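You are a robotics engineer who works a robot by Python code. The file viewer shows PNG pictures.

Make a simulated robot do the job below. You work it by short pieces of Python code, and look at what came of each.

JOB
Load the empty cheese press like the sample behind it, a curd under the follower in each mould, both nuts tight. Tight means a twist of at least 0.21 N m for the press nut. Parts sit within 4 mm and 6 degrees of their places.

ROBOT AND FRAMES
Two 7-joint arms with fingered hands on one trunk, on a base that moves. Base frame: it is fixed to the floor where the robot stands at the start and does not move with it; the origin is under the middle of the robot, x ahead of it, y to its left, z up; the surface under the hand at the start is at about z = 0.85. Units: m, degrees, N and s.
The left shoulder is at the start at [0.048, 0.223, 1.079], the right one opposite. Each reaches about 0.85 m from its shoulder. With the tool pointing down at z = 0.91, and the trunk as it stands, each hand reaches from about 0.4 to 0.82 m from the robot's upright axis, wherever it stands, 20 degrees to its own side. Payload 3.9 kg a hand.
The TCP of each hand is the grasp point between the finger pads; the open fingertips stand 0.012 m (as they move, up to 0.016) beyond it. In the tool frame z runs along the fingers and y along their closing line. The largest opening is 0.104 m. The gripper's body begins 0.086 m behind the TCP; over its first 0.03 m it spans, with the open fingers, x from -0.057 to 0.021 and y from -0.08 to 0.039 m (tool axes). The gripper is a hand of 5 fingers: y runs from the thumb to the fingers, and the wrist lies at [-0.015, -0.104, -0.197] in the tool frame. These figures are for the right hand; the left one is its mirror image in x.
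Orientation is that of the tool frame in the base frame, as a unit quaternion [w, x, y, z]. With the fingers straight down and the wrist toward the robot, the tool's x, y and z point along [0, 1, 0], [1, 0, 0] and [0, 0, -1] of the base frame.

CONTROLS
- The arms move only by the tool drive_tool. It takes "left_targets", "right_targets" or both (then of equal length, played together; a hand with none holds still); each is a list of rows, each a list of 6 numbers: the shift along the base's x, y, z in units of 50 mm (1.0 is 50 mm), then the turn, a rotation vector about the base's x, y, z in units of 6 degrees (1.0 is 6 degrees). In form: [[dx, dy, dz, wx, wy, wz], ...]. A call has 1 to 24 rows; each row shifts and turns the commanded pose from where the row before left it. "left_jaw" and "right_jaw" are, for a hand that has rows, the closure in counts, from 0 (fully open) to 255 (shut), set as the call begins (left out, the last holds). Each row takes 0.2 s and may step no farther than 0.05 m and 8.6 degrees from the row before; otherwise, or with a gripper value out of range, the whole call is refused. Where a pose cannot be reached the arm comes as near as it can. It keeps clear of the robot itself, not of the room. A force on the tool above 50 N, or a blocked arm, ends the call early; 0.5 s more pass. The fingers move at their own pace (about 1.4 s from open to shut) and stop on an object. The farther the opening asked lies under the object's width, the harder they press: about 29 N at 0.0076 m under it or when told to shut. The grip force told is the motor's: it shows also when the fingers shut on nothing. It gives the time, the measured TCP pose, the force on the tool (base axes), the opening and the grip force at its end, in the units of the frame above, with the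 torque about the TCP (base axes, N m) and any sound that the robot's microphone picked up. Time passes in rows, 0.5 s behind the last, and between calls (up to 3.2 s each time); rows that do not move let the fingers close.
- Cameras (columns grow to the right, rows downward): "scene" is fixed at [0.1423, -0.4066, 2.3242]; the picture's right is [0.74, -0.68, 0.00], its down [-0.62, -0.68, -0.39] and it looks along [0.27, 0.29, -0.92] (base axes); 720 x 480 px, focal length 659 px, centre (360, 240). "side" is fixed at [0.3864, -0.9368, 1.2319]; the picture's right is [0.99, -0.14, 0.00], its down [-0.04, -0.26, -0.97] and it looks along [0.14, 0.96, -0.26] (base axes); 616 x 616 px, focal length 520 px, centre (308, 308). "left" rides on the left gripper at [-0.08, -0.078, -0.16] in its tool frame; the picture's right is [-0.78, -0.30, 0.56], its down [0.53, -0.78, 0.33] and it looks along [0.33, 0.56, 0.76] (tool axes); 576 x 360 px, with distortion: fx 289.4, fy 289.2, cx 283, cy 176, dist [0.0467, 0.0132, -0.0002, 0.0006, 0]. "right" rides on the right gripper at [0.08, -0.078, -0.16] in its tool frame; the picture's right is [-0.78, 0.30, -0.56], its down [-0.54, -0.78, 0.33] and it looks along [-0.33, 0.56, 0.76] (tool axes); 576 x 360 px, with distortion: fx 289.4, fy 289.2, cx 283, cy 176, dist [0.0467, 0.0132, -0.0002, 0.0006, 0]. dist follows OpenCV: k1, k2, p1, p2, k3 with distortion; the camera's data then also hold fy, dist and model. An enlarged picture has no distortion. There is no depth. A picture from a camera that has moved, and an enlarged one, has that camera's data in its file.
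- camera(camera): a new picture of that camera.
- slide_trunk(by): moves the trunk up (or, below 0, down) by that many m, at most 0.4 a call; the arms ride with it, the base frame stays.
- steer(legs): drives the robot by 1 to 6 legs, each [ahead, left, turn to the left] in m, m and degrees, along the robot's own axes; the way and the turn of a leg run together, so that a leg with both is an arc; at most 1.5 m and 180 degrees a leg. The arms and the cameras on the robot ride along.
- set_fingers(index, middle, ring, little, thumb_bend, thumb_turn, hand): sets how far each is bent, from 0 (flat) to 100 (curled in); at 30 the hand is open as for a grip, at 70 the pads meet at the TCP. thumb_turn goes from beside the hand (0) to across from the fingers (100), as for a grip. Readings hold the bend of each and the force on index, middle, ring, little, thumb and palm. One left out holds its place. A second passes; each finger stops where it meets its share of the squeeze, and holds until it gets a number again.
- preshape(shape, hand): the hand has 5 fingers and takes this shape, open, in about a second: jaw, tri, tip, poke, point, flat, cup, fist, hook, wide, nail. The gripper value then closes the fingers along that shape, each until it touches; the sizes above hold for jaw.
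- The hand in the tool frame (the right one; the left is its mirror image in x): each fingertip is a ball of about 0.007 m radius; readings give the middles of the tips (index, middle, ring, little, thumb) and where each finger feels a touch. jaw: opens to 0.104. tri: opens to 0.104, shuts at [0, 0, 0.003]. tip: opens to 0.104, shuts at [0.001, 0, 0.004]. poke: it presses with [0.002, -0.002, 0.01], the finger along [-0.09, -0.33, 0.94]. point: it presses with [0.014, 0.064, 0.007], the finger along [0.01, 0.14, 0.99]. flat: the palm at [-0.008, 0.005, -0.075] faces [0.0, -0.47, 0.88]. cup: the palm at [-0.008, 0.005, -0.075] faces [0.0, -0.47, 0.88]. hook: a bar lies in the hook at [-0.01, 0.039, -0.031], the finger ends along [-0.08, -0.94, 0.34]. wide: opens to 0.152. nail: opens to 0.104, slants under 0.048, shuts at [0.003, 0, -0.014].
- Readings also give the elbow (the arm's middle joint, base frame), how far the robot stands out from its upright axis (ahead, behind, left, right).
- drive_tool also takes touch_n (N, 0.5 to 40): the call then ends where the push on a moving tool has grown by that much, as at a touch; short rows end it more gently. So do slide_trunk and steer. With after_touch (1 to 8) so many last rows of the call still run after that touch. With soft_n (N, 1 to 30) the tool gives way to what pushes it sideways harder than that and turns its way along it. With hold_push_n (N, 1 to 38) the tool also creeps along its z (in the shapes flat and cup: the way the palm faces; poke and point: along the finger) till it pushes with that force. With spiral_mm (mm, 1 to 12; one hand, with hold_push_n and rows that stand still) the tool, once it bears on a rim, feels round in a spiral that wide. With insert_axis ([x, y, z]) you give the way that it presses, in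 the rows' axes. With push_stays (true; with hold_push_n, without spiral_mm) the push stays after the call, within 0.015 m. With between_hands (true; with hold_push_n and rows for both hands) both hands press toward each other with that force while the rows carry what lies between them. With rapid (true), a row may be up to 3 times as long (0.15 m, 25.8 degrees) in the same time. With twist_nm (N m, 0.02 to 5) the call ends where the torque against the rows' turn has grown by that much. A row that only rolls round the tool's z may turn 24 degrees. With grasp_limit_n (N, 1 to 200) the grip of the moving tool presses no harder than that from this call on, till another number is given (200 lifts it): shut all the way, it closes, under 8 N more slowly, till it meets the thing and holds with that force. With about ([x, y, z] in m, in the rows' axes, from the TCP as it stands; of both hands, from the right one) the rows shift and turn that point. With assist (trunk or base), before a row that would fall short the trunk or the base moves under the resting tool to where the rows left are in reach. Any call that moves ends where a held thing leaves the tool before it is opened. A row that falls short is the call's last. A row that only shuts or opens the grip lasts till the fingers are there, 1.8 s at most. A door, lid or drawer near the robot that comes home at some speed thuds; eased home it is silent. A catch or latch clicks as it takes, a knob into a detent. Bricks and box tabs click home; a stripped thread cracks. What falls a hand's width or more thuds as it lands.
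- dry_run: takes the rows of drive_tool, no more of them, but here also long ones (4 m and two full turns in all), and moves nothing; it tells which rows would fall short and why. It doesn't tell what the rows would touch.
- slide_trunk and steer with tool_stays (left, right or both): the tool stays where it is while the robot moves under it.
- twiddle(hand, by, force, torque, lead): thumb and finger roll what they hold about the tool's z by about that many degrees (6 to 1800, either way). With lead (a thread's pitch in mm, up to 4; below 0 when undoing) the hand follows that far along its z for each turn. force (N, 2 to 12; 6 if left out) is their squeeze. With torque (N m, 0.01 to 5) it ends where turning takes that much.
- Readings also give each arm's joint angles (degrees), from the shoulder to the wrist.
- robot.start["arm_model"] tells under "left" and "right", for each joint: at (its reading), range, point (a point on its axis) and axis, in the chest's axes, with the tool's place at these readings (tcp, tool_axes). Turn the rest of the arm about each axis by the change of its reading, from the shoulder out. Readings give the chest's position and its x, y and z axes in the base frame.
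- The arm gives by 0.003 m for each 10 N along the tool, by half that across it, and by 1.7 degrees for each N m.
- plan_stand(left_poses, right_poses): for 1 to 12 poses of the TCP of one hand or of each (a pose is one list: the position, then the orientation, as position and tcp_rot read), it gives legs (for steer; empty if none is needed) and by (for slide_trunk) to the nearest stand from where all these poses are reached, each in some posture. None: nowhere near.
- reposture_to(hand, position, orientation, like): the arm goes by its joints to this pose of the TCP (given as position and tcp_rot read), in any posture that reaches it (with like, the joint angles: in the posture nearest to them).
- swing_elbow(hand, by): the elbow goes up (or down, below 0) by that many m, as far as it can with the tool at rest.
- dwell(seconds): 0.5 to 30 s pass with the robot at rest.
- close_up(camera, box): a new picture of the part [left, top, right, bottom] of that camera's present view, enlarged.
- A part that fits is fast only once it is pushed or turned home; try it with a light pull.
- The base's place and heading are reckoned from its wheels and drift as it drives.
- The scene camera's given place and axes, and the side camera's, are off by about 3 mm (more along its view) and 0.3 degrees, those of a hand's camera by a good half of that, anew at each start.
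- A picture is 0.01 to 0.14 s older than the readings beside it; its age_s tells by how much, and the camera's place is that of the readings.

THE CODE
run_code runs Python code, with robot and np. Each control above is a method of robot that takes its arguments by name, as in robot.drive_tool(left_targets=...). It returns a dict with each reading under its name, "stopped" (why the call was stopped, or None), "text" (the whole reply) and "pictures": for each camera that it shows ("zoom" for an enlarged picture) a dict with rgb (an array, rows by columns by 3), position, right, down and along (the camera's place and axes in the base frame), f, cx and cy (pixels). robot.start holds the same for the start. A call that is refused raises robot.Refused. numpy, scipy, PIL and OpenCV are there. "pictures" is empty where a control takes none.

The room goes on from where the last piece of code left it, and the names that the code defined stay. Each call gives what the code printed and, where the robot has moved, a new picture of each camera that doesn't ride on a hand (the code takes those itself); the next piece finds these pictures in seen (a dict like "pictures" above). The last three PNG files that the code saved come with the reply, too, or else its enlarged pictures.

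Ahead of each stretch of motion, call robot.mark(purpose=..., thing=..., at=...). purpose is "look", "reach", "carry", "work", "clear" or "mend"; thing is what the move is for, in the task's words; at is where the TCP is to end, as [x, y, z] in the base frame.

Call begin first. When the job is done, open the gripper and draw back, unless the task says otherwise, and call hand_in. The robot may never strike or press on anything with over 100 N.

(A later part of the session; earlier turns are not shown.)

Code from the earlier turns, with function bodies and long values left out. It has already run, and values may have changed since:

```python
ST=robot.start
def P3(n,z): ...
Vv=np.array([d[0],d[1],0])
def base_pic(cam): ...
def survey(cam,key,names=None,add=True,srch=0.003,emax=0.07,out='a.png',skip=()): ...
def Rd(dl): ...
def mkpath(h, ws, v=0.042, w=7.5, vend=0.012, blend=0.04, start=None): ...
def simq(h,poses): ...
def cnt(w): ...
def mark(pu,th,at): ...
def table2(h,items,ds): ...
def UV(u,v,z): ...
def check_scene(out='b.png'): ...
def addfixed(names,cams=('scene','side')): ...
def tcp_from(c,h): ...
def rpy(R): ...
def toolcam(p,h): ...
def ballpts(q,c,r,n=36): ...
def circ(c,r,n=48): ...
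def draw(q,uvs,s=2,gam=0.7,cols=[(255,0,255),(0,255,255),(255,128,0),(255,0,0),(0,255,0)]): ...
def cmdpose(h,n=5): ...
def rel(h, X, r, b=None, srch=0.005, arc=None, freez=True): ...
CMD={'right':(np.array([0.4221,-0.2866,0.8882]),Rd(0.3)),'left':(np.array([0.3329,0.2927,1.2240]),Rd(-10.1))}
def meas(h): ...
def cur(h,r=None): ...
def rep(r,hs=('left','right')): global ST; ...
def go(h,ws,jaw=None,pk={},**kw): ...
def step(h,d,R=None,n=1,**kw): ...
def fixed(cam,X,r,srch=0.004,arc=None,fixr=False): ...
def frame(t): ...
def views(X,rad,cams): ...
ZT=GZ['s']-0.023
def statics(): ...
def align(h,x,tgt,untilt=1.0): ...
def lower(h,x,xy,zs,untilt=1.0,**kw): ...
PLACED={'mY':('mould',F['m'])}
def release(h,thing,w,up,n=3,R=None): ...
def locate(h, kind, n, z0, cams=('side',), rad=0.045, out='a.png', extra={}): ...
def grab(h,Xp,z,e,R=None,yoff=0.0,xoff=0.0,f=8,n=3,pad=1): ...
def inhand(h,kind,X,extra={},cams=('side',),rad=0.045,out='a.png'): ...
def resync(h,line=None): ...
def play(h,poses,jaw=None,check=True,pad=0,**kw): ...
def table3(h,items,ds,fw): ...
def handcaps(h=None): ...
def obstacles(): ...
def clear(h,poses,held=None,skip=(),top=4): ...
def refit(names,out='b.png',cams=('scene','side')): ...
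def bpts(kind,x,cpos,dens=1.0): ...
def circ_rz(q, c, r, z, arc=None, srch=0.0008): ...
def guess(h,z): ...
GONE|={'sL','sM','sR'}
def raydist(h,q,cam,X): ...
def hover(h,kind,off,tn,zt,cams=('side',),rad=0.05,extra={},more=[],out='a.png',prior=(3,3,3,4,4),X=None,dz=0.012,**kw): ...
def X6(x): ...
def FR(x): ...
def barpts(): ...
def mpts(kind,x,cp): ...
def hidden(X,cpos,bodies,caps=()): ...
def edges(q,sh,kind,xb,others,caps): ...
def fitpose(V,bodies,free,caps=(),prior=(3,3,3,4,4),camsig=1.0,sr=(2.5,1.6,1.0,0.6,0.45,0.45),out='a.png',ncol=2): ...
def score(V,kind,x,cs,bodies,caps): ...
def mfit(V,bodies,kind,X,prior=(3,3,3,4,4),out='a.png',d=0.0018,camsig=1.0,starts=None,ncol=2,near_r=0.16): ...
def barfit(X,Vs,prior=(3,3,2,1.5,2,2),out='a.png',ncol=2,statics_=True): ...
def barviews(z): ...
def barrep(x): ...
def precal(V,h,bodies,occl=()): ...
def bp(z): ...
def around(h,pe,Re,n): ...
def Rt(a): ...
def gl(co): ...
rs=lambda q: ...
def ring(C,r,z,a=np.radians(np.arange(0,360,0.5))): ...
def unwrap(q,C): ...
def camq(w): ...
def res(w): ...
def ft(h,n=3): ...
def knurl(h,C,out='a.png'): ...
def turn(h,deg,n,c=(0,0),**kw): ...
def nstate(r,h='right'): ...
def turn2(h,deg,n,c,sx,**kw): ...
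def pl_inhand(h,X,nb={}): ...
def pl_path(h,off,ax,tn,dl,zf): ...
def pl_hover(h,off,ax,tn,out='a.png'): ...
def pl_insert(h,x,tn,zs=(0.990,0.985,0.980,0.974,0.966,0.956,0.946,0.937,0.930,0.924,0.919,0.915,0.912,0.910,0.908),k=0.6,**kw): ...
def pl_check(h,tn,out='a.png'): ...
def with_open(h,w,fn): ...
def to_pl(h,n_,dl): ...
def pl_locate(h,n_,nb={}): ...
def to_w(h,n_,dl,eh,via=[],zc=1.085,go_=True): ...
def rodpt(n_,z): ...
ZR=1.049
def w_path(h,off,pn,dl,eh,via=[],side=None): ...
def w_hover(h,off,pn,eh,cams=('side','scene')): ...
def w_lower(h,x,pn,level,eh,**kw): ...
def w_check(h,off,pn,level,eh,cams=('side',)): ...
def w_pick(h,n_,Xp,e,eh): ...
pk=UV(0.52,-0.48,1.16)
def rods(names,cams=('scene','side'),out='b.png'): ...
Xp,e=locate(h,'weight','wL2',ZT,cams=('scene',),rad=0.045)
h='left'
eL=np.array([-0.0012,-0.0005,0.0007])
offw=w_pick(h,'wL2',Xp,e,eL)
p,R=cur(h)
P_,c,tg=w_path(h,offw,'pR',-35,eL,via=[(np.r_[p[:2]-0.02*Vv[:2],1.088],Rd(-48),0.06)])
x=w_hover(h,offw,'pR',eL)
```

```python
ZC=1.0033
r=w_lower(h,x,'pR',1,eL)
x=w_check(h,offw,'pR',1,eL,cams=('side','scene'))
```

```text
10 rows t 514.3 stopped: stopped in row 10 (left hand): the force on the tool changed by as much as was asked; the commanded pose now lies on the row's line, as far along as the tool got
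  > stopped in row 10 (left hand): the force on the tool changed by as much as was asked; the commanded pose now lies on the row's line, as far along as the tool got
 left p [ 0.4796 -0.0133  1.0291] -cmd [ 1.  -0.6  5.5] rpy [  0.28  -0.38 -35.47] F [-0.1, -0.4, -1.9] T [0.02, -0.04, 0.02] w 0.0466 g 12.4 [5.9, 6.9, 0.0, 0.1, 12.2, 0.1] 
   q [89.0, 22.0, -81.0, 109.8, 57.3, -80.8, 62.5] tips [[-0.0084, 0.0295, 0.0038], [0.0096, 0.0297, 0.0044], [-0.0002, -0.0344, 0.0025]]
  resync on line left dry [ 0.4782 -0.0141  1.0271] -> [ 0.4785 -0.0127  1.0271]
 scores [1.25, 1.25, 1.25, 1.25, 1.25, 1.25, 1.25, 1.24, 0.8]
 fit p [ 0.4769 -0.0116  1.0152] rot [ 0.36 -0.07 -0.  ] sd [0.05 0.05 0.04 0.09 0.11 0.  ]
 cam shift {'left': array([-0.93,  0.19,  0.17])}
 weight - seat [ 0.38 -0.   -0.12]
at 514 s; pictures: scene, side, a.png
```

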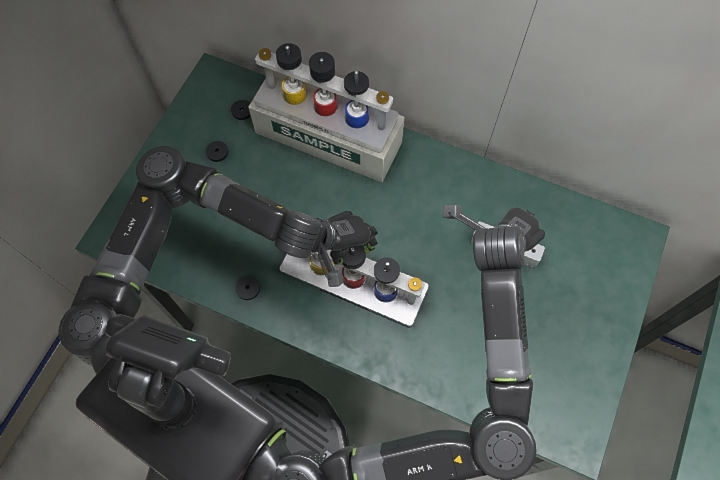

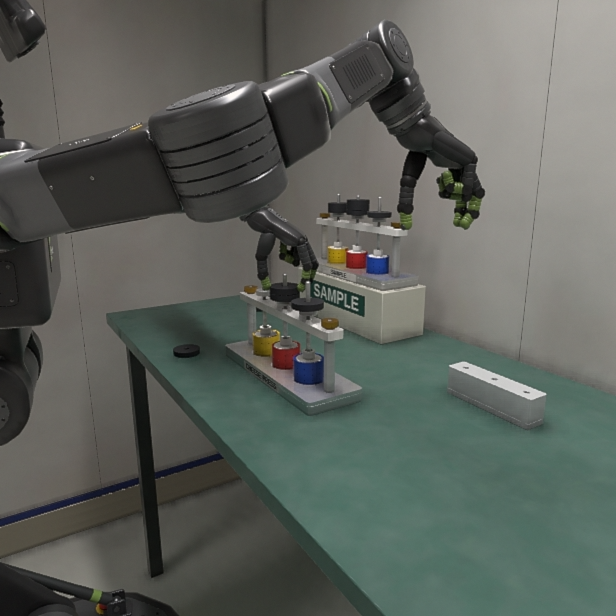

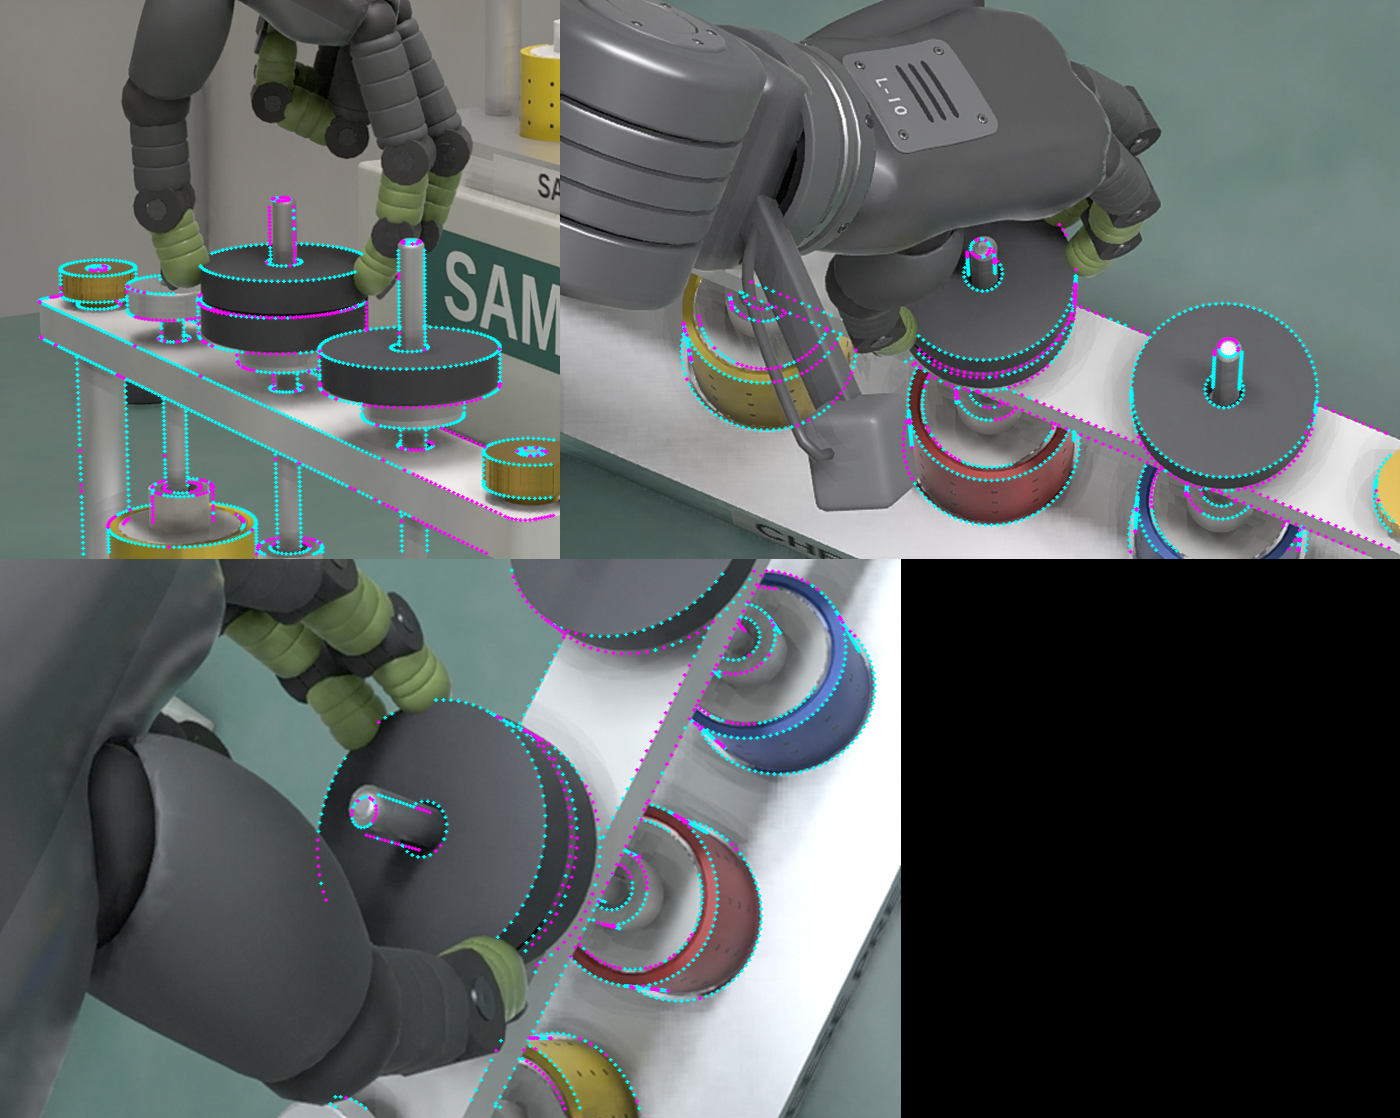

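```python
PLACED['w3']=('weight',x)
P_,c=to_w(h,'wL3',-30,eL,zc=1.10,via=[(UV(0.485,-0.03,1.095),Rd(-33),0.06)])
assert c>0.005
mark('reach','weight',P3('wL3',0.8645))
r=play(h,P_,jaw=cnt(0.072))
Xp,e=locate(h,'weight','wL3',ZT,cams=('side','scene'),rad=0.045)
```

```text
clearance [('w30', 18, 'hand', 0), ('wL3', 22, 'hand', 16), ('w10', 29, 'hand', 0), ('pR0', 30, 'hand', 0)] margins ((30, 6), np.float64(0.0002))
19 [array([ 0.433, -0.203,  1.045]), array([ 0.433, -0.203,  1.08 ]), array([ 0.442, -0.175,  1.099]), array([ 0.454, -0.136,  1.098]), array([ 0.465, -0.096,  1.097])]
19 rows t 520.2 stopped: None
 left p [0.4532 0.4817 0.8951] -cmd [-0.6  0.2  0.8] rpy [ -0.08  -0.09 -30.26] F [0.5, 0.3, -1.0] T [0.0, 0.01, 0.0] w 0.0736 g 0.0 [0.1, 0.0, 0.1, 0.1, 0.1, 0.0] 
   q [67.1, 67.9, -72.7, 75.3, 94.0, -46.5, -18.9] tips [[-0.0093, 0.043, 0.0045], [0.0094, 0.0433, 0.0045], [0.0, -0.0456, 0.0025]]
 fit p [0.4526 0.481  0.8518] rot [-0. -0. -0.] sd [0.04 0.07 0.09 0.01 0.01 0.  ]
 cam shift {'left': array([-1.66, -1.55,  0.21])}
 part moved [-0.02 -0.01  0.02] true TCP [0.452  0.4798 0.8963] -cmd [-1.81 -1.68  1.99] rpy [ -0.08  -0.14 -30.21]
at 520 s; pictures: scene, side, a.png
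```

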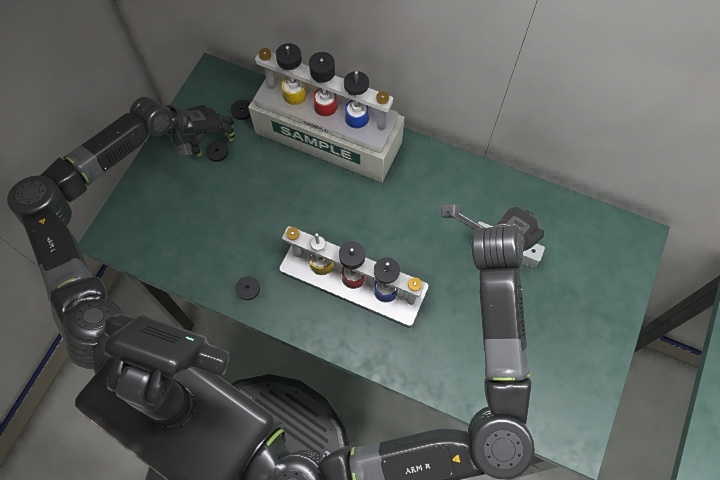

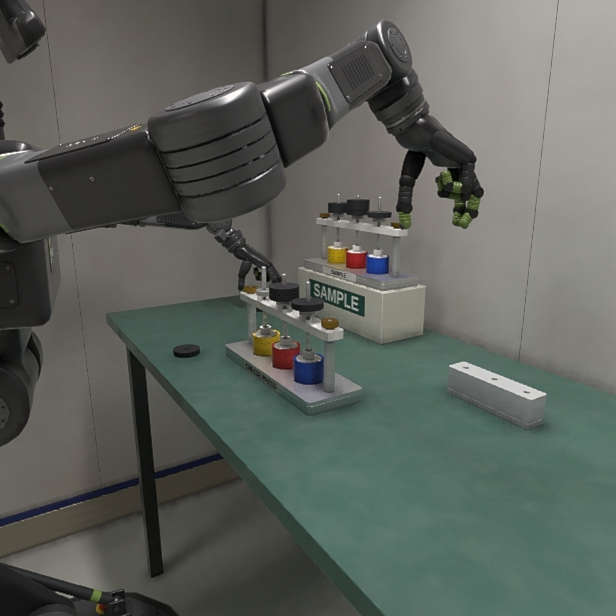

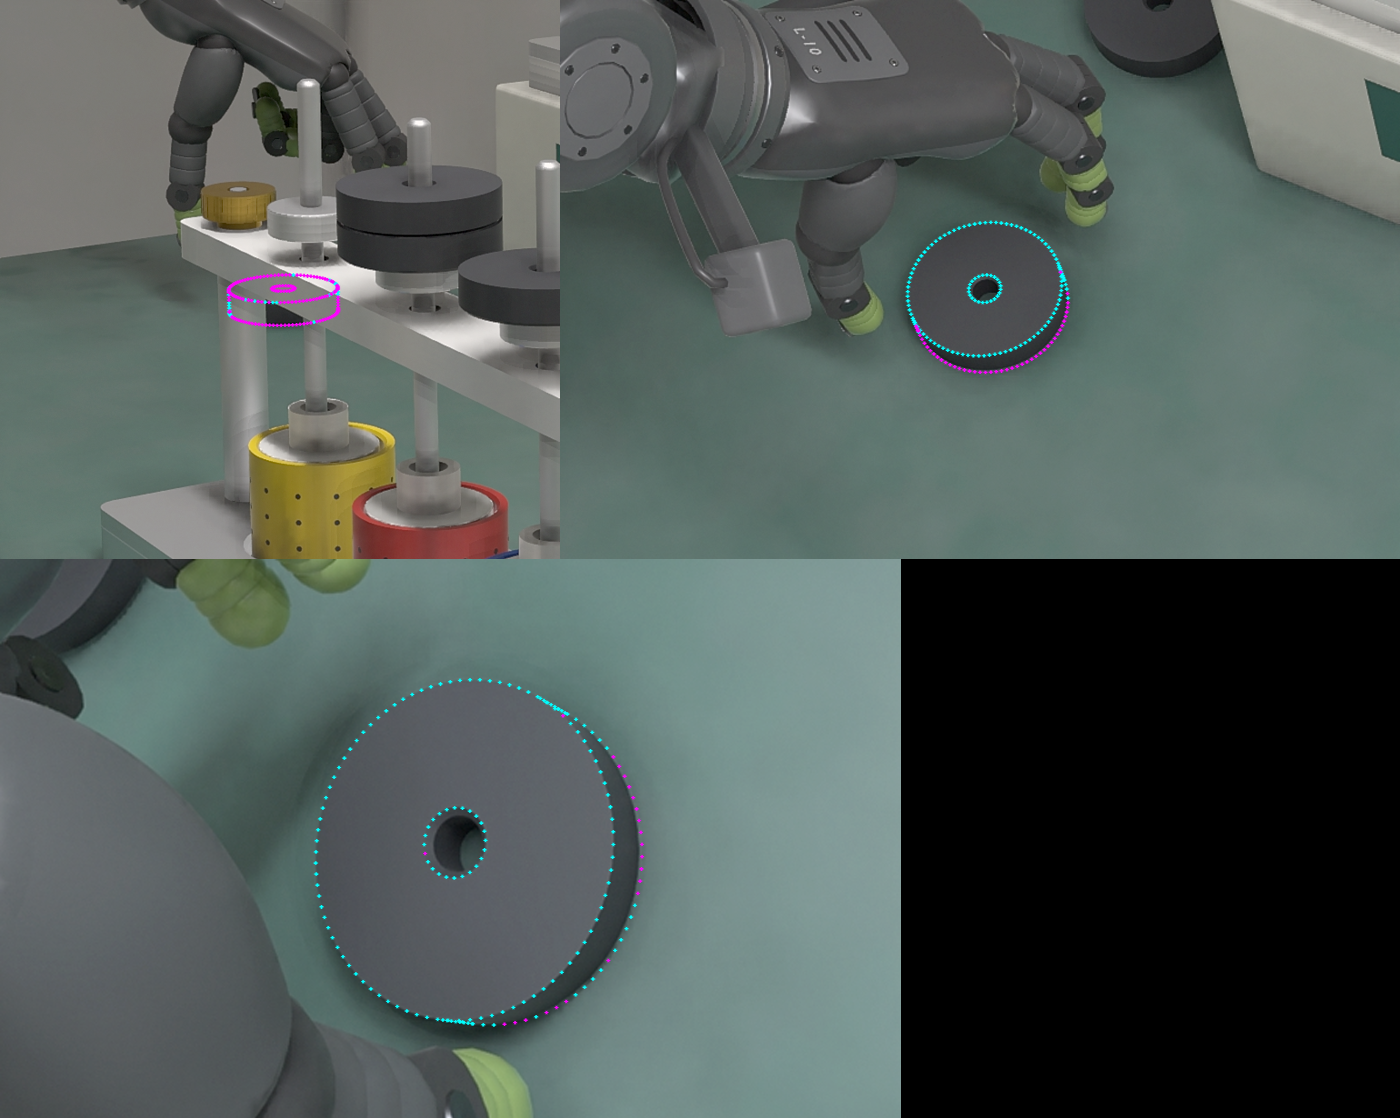

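```python
rods(['pR'])
offw=w_pick(h,'wL3',Xp,e,eL)
eL2=np.array([-0.0006,-0.0004,0.001])
P_,c,tg=w_path(h,offw,'pR',-30,eL2,via=[(UV(0.49,-0.01,1.09),Rd(-30),0.06)])
assert c>0.004
mark('carry','weight',tg-[0,0,0.027])
r=play(h,P_)
x=w_hover(h,offw,'pR',eL2)
```

```text
fit pR [ 0.4774 -0.0109  0.9107] rot [ 0.23 -0.65  0.  ] sd [0.11 0.93 0.08 0.41 0.05 0.  ]
 fit w1 [ 0.4757 -0.0118  1.0047] rot [ 2.29 -0.94 -0.  ] sd [0.05 0.06 0.13 0.3  0.17 0.  ]
 fit w3 [ 0.4757 -0.0112  1.0151] rot [ 0.27 -0.61 -0.  ] sd [0.04 0.05 0.04 0.09 0.1  0.  ]
 top pR [ 0.4758 -0.0115  1.049 ]
3 rows t 521.3 stopped: None
 left p [0.4557 0.4802 0.8628] -cmd [ 0.3 -2.  -0.1] rpy [ -0.08  -0.09 -30.26] F [0.1, -0.1, -0.7] T [0.02, -0.02, 0.0] w 0.0736 g 0.1 [0.0, 0.0, 0.1, 0.0, 0.0, 0.0] 
   q [63.6, 66.0, -72.8, 72.5, 94.7, -43.0, -21.1] tips [[-0.0093, 0.043, 0.0045], [0.0094, 0.0433, 0.0045], [0.0, -0.0456, 0.0025]]
2 rows t 523.5 stopped: None
 left p [0.4552 0.4804 0.8624] -cmd [-0.2 -1.8 -0.5] rpy [  0.09  -0.08 -30.26] F [-0.6, -1.0, 0.1] T [-0.03, 0.03, 0.0] w 0.0472 g 12.7 [6.1, 6.6, 0.1, 0.0, 12.7, 0.0] 
   q [63.6, 66.0, -72.8, 72.5, 94.7, -43.0, -21.1] tips [[-0.0097, 0.0294, 0.0037], [0.0079, 0.0303, 0.0035], [0.0002, -0.034, 0.003]]
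 >> Ftool [-1.1 -0.5 -0.1] Tz 0.0 touch [[-8.3, 23.6, 3.6], [8.5, 25.5, 3.8], [-0.3, -29.3, 3.0]]
 fit p [0.4533 0.4804 0.8512] rot [0.33 0.01 0.  ] sd [0.27 0.16 0.42 0.33 0.4  0.  ]
 cam shift {'left': array([-0.,  0.,  0.])}
 origin in tool [ 0.97 -1.72 11.97]
 clearance [('pR0', 6, 'held', 18), ('pY0', 25, 'held', 14), ('w30', 27, 'held', 18), ('w10', 37, 'held', 18)] margins ((27, 6), np.float64(0.0003))
19
19 rows t 528.5 stopped: None
 left p [ 0.4771 -0.0133  1.0665] -cmd [-0.9 -1.1  0.5] rpy [  0.16   0.01 -30.26] F [1.1, 0.1, -1.9] T [-0.01, 0.04, 0.01] w 0.046 g 12.4 [6.1, 6.4, 0.0, 0.0, 12.6, 0.1] 
   q [92.9, 20.3, -77.9, 109.1, 60.9, -87.1, 66.6] tips [[-0.0097, 0.0294, 0.0037], [0.0095, 0.0303, 0.0037], [0.0012, -0.033, 0.0032]]
 scores [1.26, 1.23, 1.23, 1.23, 1.22, 1.22, 1.22, 1.22, 1.22]
 fit p [ 0.4741 -0.0116  1.0554] rot [0.02 0.44 0.  ] sd [0.05 0.05 0.03 0.08 0.11 0.  ]
 cam shift {'left': array([-1.73,  0.25,  1.3 ])}
 weight - rod top [-1.75 -0.11  6.38] in tool [ 1.5 -1.7 12.2] e [-2.4 -1.   1.6]
at 529 s; pictures: scene, side, b.png, c.png, a.png
```

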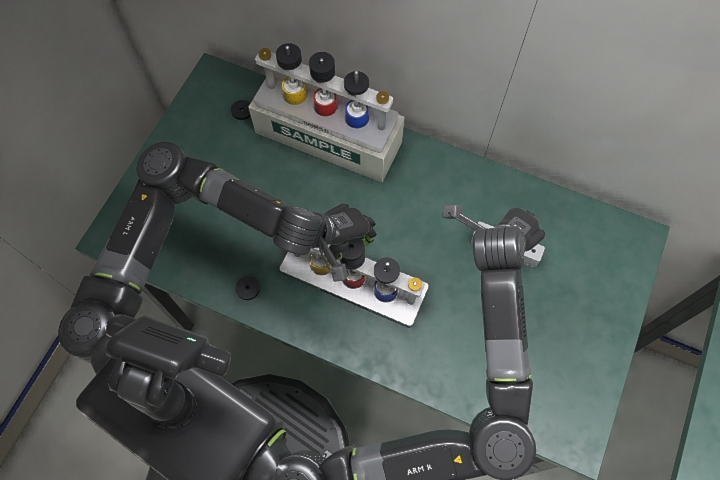

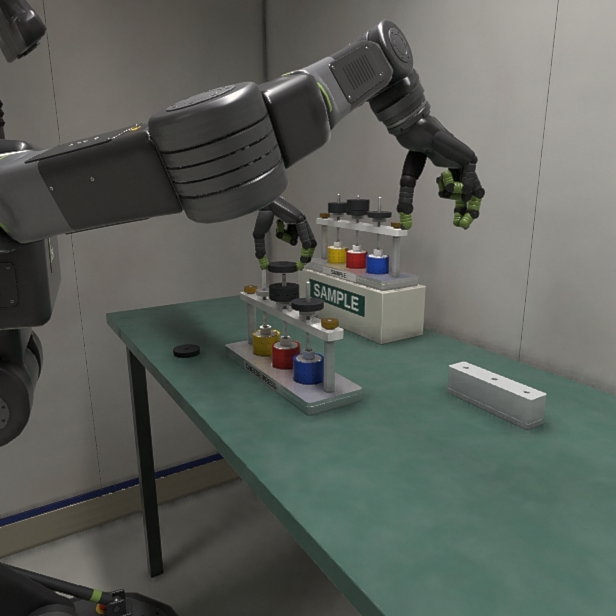

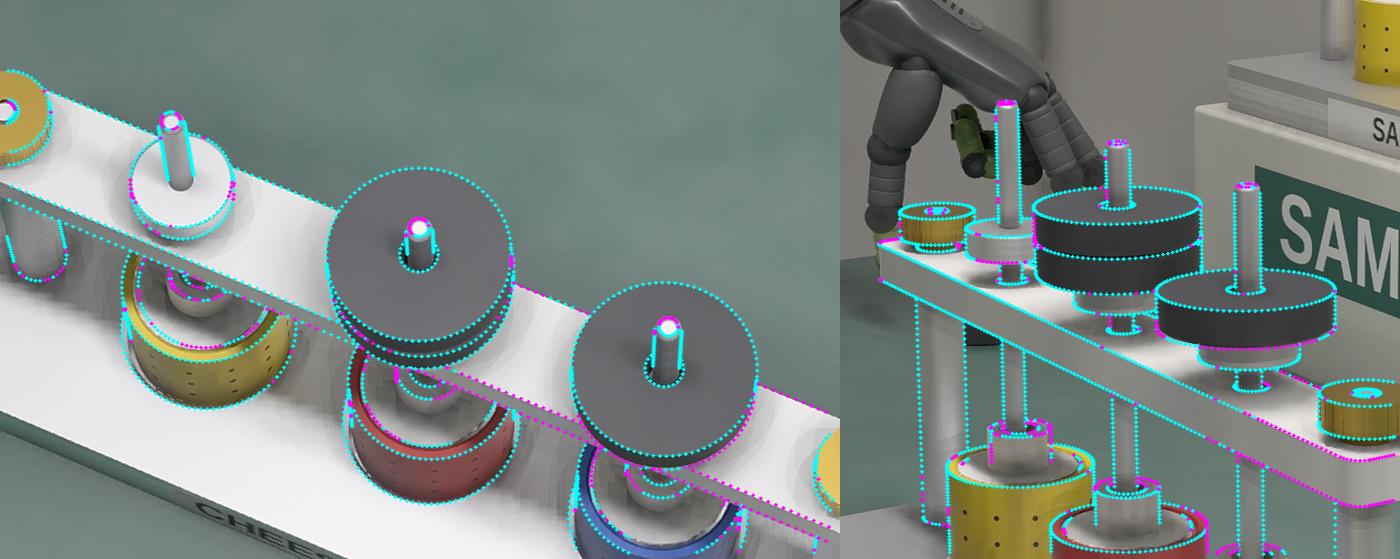

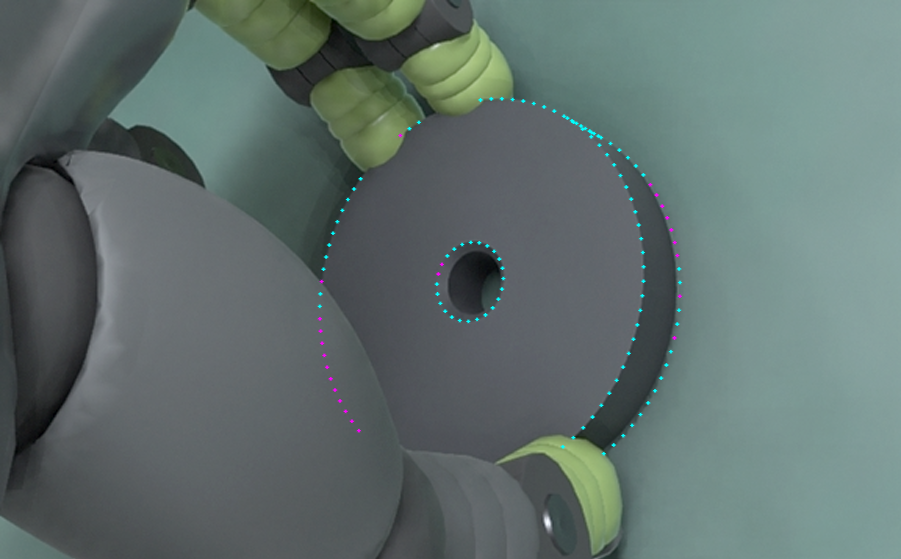

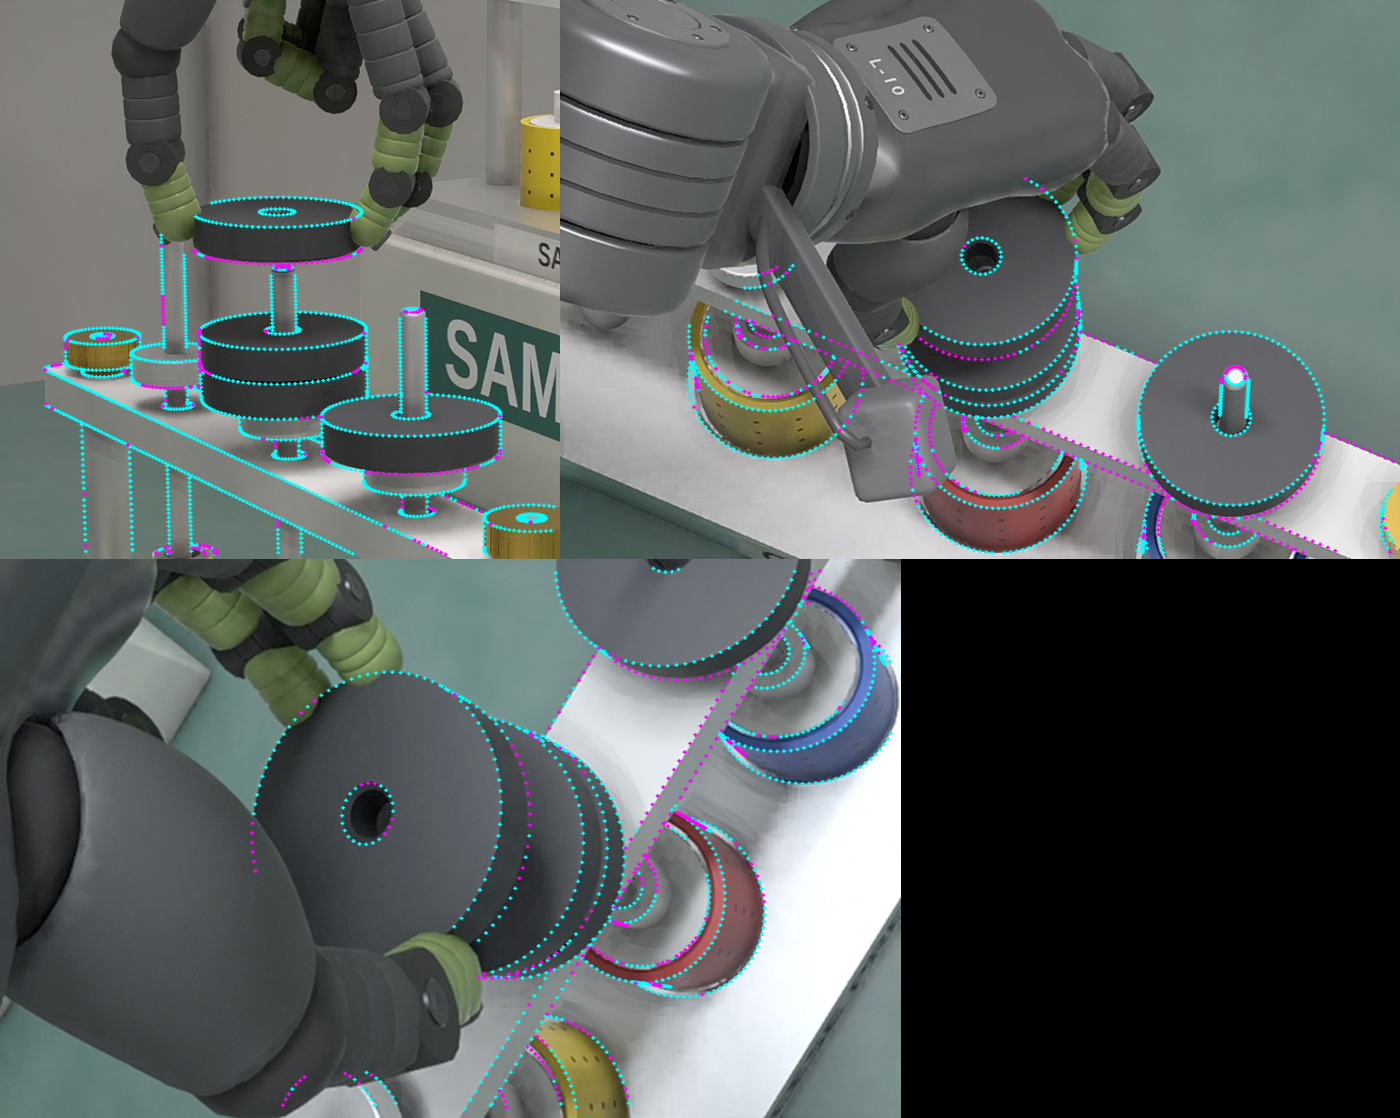

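```python
r=w_lower(h,x,'pR',2,eL)
x=w_check(h,offw,'pR',2,eL,cams=('side','scene'))
PLACED['w4']=('weight',x)
for d_ in(0,5,10,15,20,30):
    P_,c=to_w(h,'wL4',d_,eL,zc=1.105,via=[(UV(0.49,-0.02,1.10),Rd(-22),0.06),(UV(0.64,0.255,1.02),Rd(d_),0.06)])
    with_open(h,0.072,lambda:clear(h,P_[2:]+[(P3('wL4',0.8645),Rd(d_))],skip=('w','p'+'R','pY'),top=3))
```

```text
8 rows t 531.0 stopped: stopped in row 8 (left hand): the force on the tool changed by as much as was asked; the commanded pose now lies on the row's line, as far along as the tool got
  > stopped in row 8 (left hand): the force on the tool changed by as much as was asked; the commanded pose now lies on the row's line, as far along as the tool got
 left p [ 0.4795 -0.0141  1.0386] -cmd [-0.2 -2.   4.7] rpy [  0.17  -0.15 -30.26] F [0.5, 0.1, -0.1] T [-0.01, -0.05, 0.0] w 0.046 g 12.9 [6.3, 6.5, 0.0, 0.0, 12.6, 0.0] 
   q [89.9, 20.6, -79.8, 109.6, 57.1, -85.2, 67.3] tips [[-0.0097, 0.0294, 0.0037], [0.0095, 0.0303, 0.0037], [0.0002, -0.0331, 0.0033]]
  resync on line left dry [ 0.4785 -0.0134  1.0373] -> [ 0.4796 -0.0122  1.0374]
 scores [1.23, 1.23, 1.23, 1.23, 1.23, 1.23, 1.23, 1.1, 0.77]
 fit p [ 0.477  -0.0109  1.0271] rot [-0.12  0.11  0.  ] sd [0.05 0.04 0.03 0.08 0.1  0.  ]
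 cam shift {'left': array([-0.68,  1.32,  0.84])}
 weight - seat [ 0.92  0.48 -0.17]
 clearance [('w40', 16, 'hand', 0), ('wL4', 22, 'hand', 19), ('w30', 26, 'hand', 0), ('pR0', 30, 'hand', 0)] margins ((26, 6), np.float64(0.0003))
22 [array([ 0.435, -0.203,  1.054]), array([ 0.435, -0.203,  1.089]), array([ 0.444, -0.173,  1.104]), array([ 0.455, -0.135,  1.103]), array([ 0.467, -0.097,  1.102])]
 clearance [('pedestal', 43, 'hand', 20), ('sample', 50, 'hand', 13), ('pB0', 51, 'hand', 0)] margins ((24, 4), np.float64(0.0003))
 clearance [('w40', 16, 'hand', 0), ('wL4', 22, 'hand', 19), ('w30', 26, 'hand', 0), ('pR0', 30, 'hand', 0)] margins ((26, 6), np.float64(0.0002))
22 [array([ 0.435, -0.203,  1.054]), array([ 0.435, -0.203,  1.089]), array([ 0.444, -0.173,  1.104]), array([ 0.455, -0.135,  1.103]), array([ 0.467, -0.097,  1.102])]
 clearance [('pedestal', 43, 'hand', 18), ('sample', 43, 'camera', 19), ('pB0', 51, 'hand', 0)] margins ((26, 6), np.float64(0.0002))
 clearance [('w40', 16, 'hand', 0), ('wL4', 22, 'hand', 19), ('w30', 26, 'hand', 0), ('pR0', 30, 'hand', 0)] margins ((26, 6), np.float64(0.0002))
22 [array([ 0.435, -0.203,  1.054]), array([ 0.435, -0.203,  1.089]), array([ 0.444, -0.173,  1.104]), array([ 0.455, -0.135,  1.103]), array([ 0.467, -0.097,  1.102])]
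 clearance [('sample', 35, 'camera', 17), ('pedestal', 39, 'hand', 18), ('pB0', 51, 'hand', 0)] margins ((26, 6), np.float64(0.0002))
 clearance [('w40', 16, 'hand', 0), ('wL4', 22, 'hand', 19), ('sample', 26, 'camera', 17), ('w30', 26, 'hand', 0)] margins ((26, 6), np.float64(0.0002))
22 [array([ 0.435, -0.203,  1.054]), array([ 0.435, -0.203,  1.089]), array([ 0.444, -0.173,  1.104]), array([ 0.455, -0.135,  1.103]), array([ 0.467, -0.097,  1.102])]
 clearance [('sample', 26, 'camera', 17), ('pedestal', 35, 'hand', 18), ('pB0', 51, 'hand', 0)] margins ((26, 6), np.float64(0.0002))
 clearance [('w40', 16, 'hand', 0), ('sample', 17, 'camera', 17), ('wL4', 22, 'hand', 19), ('w30', 26, 'hand', 0)] margins ((26, 6), np.float64(0.0002))
22 [array([ 0.435, -0.203,  1.054]), array([ 0.435, -0.203,  1.089]), array([ 0.444, -0.173,  1.104]), array([ 0.455, -0.135,  1.103]), array([ 0.467, -0.097,  1.102])]
 clearance [('sample', 17, 'camera', 17), ('pedestal', 32, 'hand', 18), ('pB0', 51, 'hand', 0)] margins ((26, 6), np.float64(0.0002))
 clearance [('sample', -3, 'camera', 17), ('w40', 16, 'hand', 0), ('wL4', 22, 'hand', 19), ('pedestal', 25, 'hand', 18)] margins ((26, 6), np.float64(0.0002))
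22 [array([ 0.435, -0.203,  1.054]), array([ 0.435, -0.203,  1.089]), array([ 0.444, -0.173,  1.104]), array([ 0.455, -0.135,  1.103]), array([ 0.467, -0.097,  1.102])]
 clearance [('sample', -3, 'camera', 17), ('pedestal', 24, 'wrist', 20), ('pB0', 51, 'hand', 0)] margins ((26, 6), np.float64(0.0002))
at 531 s; pictures: scene, side, a.png
```

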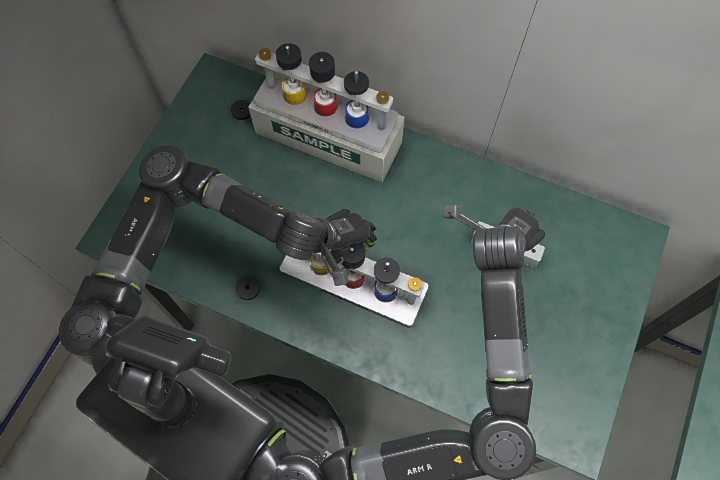

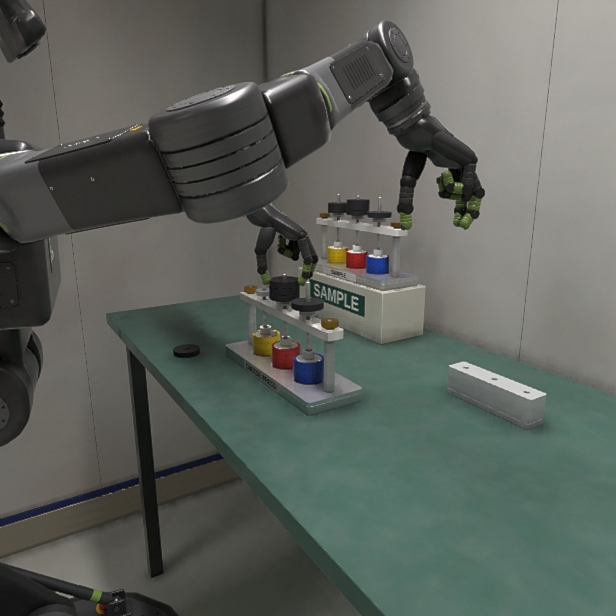

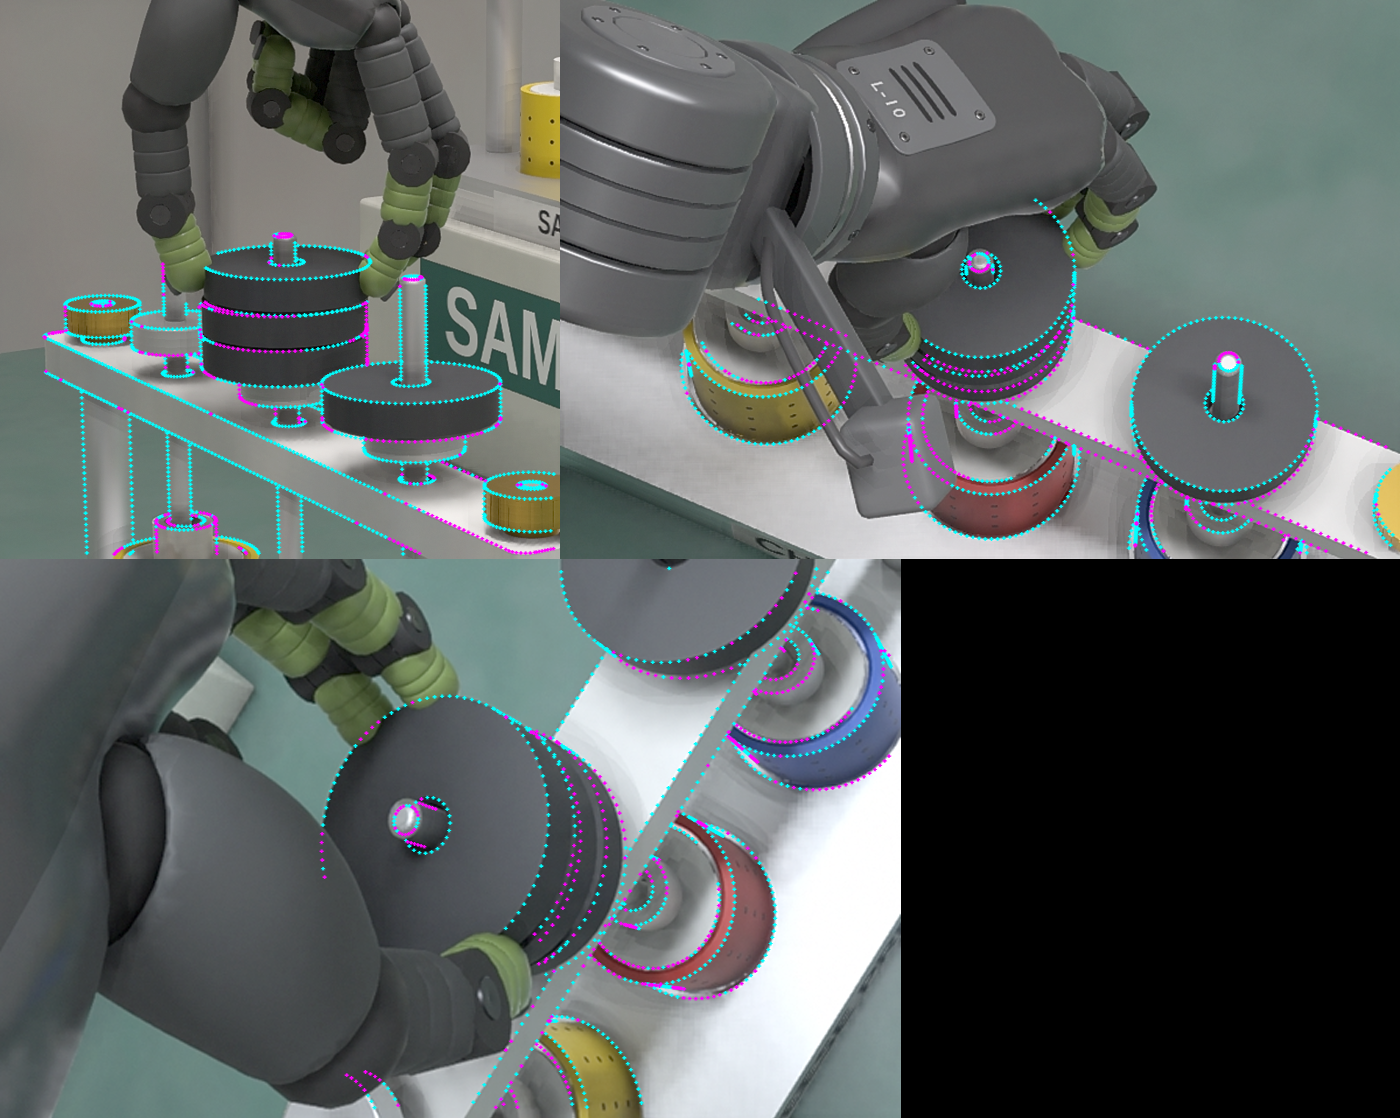

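```python
P_,c=to_w(h,'wL4',3,eL,zc=1.105,via=[(UV(0.49,-0.02,1.10),Rd(-22),0.06),(UV(0.64,0.255,1.02),Rd(3),0.06)])
assert c>0.005
mark('reach','weight',P3('wL4',0.8645))
r=play(h,P_,jaw=cnt(0.072))
Xp,e=locate(h,'weight','wL4',ZT,cams=('scene',),rad=0.045)
rods(['pY'])
```

```text
clearance [('w40', 16, 'hand', 0), ('wL4', 22, 'hand', 19), ('w30', 26, 'hand', 0), ('pR0', 30, 'hand', 0)] margins ((26, 6), np.float64(0.0003))
22 [array([ 0.435, -0.203,  1.054]), array([ 0.435, -0.203,  1.089]), array([ 0.444, -0.173,  1.104]), array([ 0.455, -0.135,  1.103]), array([ 0.467, -0.097,  1.102])]
22 rows t 537.5 stopped: None
 left p [0.5782 0.5364 0.8941] -cmd [-0.1 -0.9 -0.2] rpy [ 0.09 -0.35  2.38] F [1.0, -0.1, 0.2] T [0.0, 0.01, 0.0] w 0.0719 g 0.1 [0.1, 0.0, 0.1, 0.0, 0.0, 0.0] 
   q [74.6, 39.5, -67.8, 34.3, 68.9, -48.3, 7.4] tips [[-0.009, 0.0435, 0.0035], [0.0086, 0.0432, 0.0039], [0.0003, -0.044, 0.0034]]
 fit p [0.5771 0.5368 0.8518] rot [ 0.  0. -0.] sd [0.07 0.09 0.1  0.01 0.01 0.  ]
 cam shift {'left': array([-1.78, -0.44,  0.85])}
 part moved [-0.01 -0.   -0.01] true TCP [0.5768 0.537  0.8945] -cmd [-1.56 -0.22  0.22] rpy [-0.07 -0.34  2.45]
 fit pY [0.4439 0.0629 0.9113] rot [-0.69 -0.03  0.  ] sd [0.07 0.22 0.05 0.13 0.04 0.  ]
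 top pY [0.4438 0.0645 1.049 ]
at 538 s; pictures: scene, side, a.png, b.png
```

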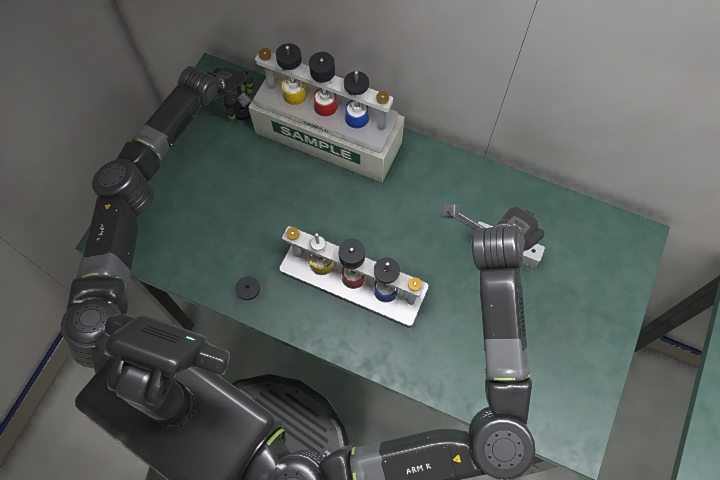

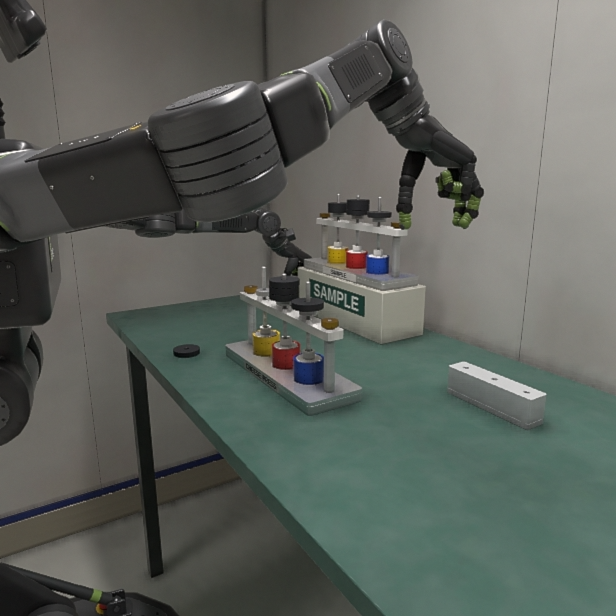

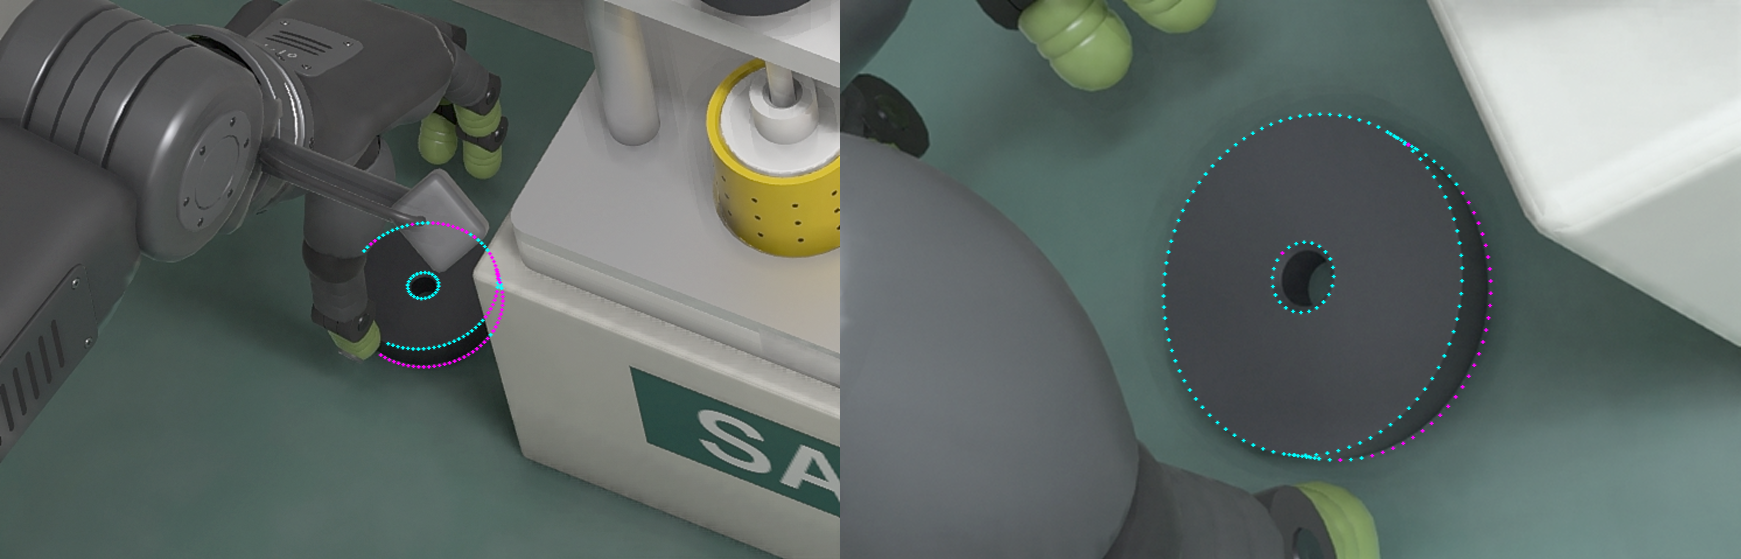

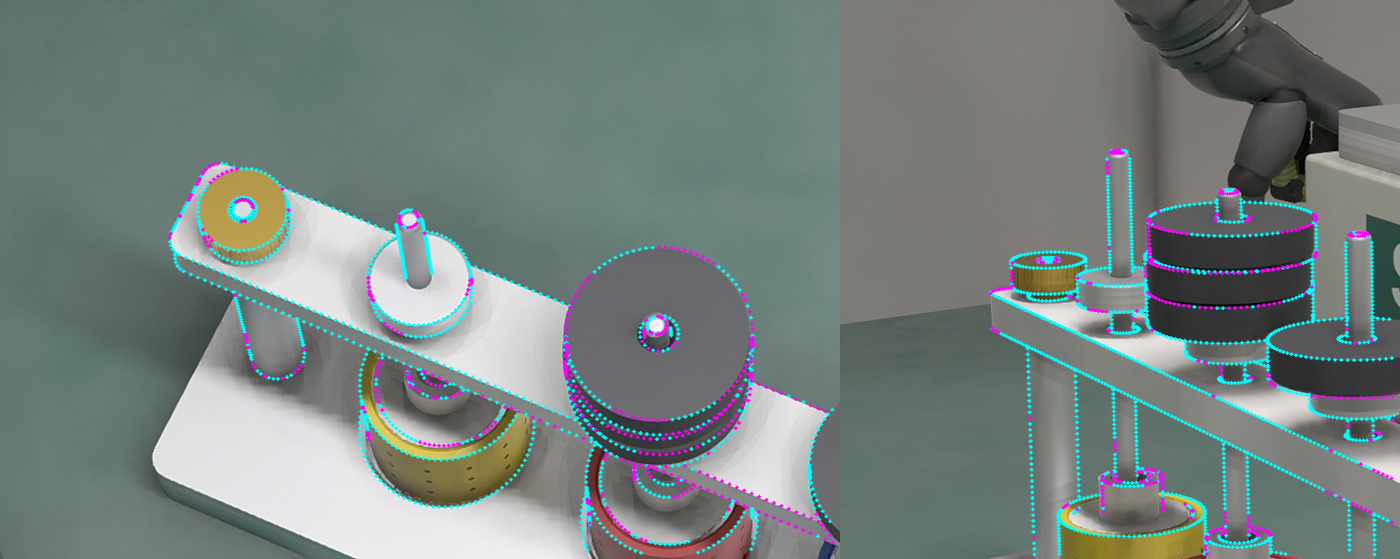

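```python
offw=w_pick(h,'wL4',Xp,e,eL)
P_,c,tg=w_path(h,offw,'pY',-15,eL,via=[(UV(0.63,0.255,1.0),Rd(0),0.06),(UV(0.475,0.0,1.088),Rd(-12),0.06)])
assert c>0.004
mark('carry','weight',tg-[0,0,0.051])
r=play(h,P_)
x=w_hover(h,offw,'pY',eL)
```

```text
3 rows t 538.6 stopped: None
 left p [0.5794 0.5363 0.8642] -cmd [-0.3 -1.3  0.1] rpy [-0.07 -0.32  2.38] F [-0.1, -0.6, 0.0] T [0.01, -0.01, 0.02] w 0.0719 g 0.0 [0.0, 0.0, 0.0, 0.0, 0.0, 0.1] 
   q [72.3, 36.9, -66.6, 29.6, 69.6, -45.0, 4.6] tips [[-0.009, 0.0435, 0.0035], [0.0086, 0.0432, 0.0039], [0.0003, -0.044, 0.0034]]
2 rows t 540.2 stopped: None
 left p [0.5789 0.5363 0.864 ] -cmd [-0.8 -1.3 -0.1] rpy [ 0.18 -0.29  2.38] F [-0.1, -0.2, 0.1] T [-0.02, 0.01, 0.05] w 0.0489 g 12.7 [4.0, 4.8, 0.1, 0.0, 9.3, 0.1] 
   q [72.3, 36.9, -66.6, 29.7, 69.6, -45.0, 4.7] tips [[-0.0087, 0.03, 0.0038], [0.0088, 0.032, 0.0036], [0.0001, -0.0329, 0.003]]
 >> Ftool [-0.1 -0.2 -0.1] Tz 0.05 touch [[-6.5, 25.9, 4.9], [8.9, 27.1, 4.6], [0.0, -27.3, 2.6]]
 fit p [0.5785 0.5385 0.8479] rot [ 1.41 -0.51 -0.  ] sd [0.2  0.31 0.47 0.32 0.58 0.  ]
 cam shift {'left': array([-0., -0.,  0.])}
 origin in tool [ 2.84  0.58 15.32]
Traceback (most recent call last):
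  File "code173", line 1, in <module>
    offw=w_pick(h,'wL4',Xp,e,eL)
  File "code162", line 4, in w_pick
    assert T_ and all(T_[i] is not None and 0.001<T_[i][2]<0.009 for i in(0,1,4)) and abs(off[0])<0.003 and abs(off[1])<0.004 and 0.011<off[2]<0.0145
           ^^^^^^^^^^^^^^^^^^^^^^^^^^^^^^^^^^^^^^^^^^^^^^^^^^^^^^^^^^^^^^^^^^^^^^^^^^^^^^^^^^^^^^^^^^^^^^^^^^^^^^^^^^^^^^^^^^^^^^^^^^^^^^^^^^^^^^^^^^
AssertionError
at 540 s; pictures: scene, side, c.png
```

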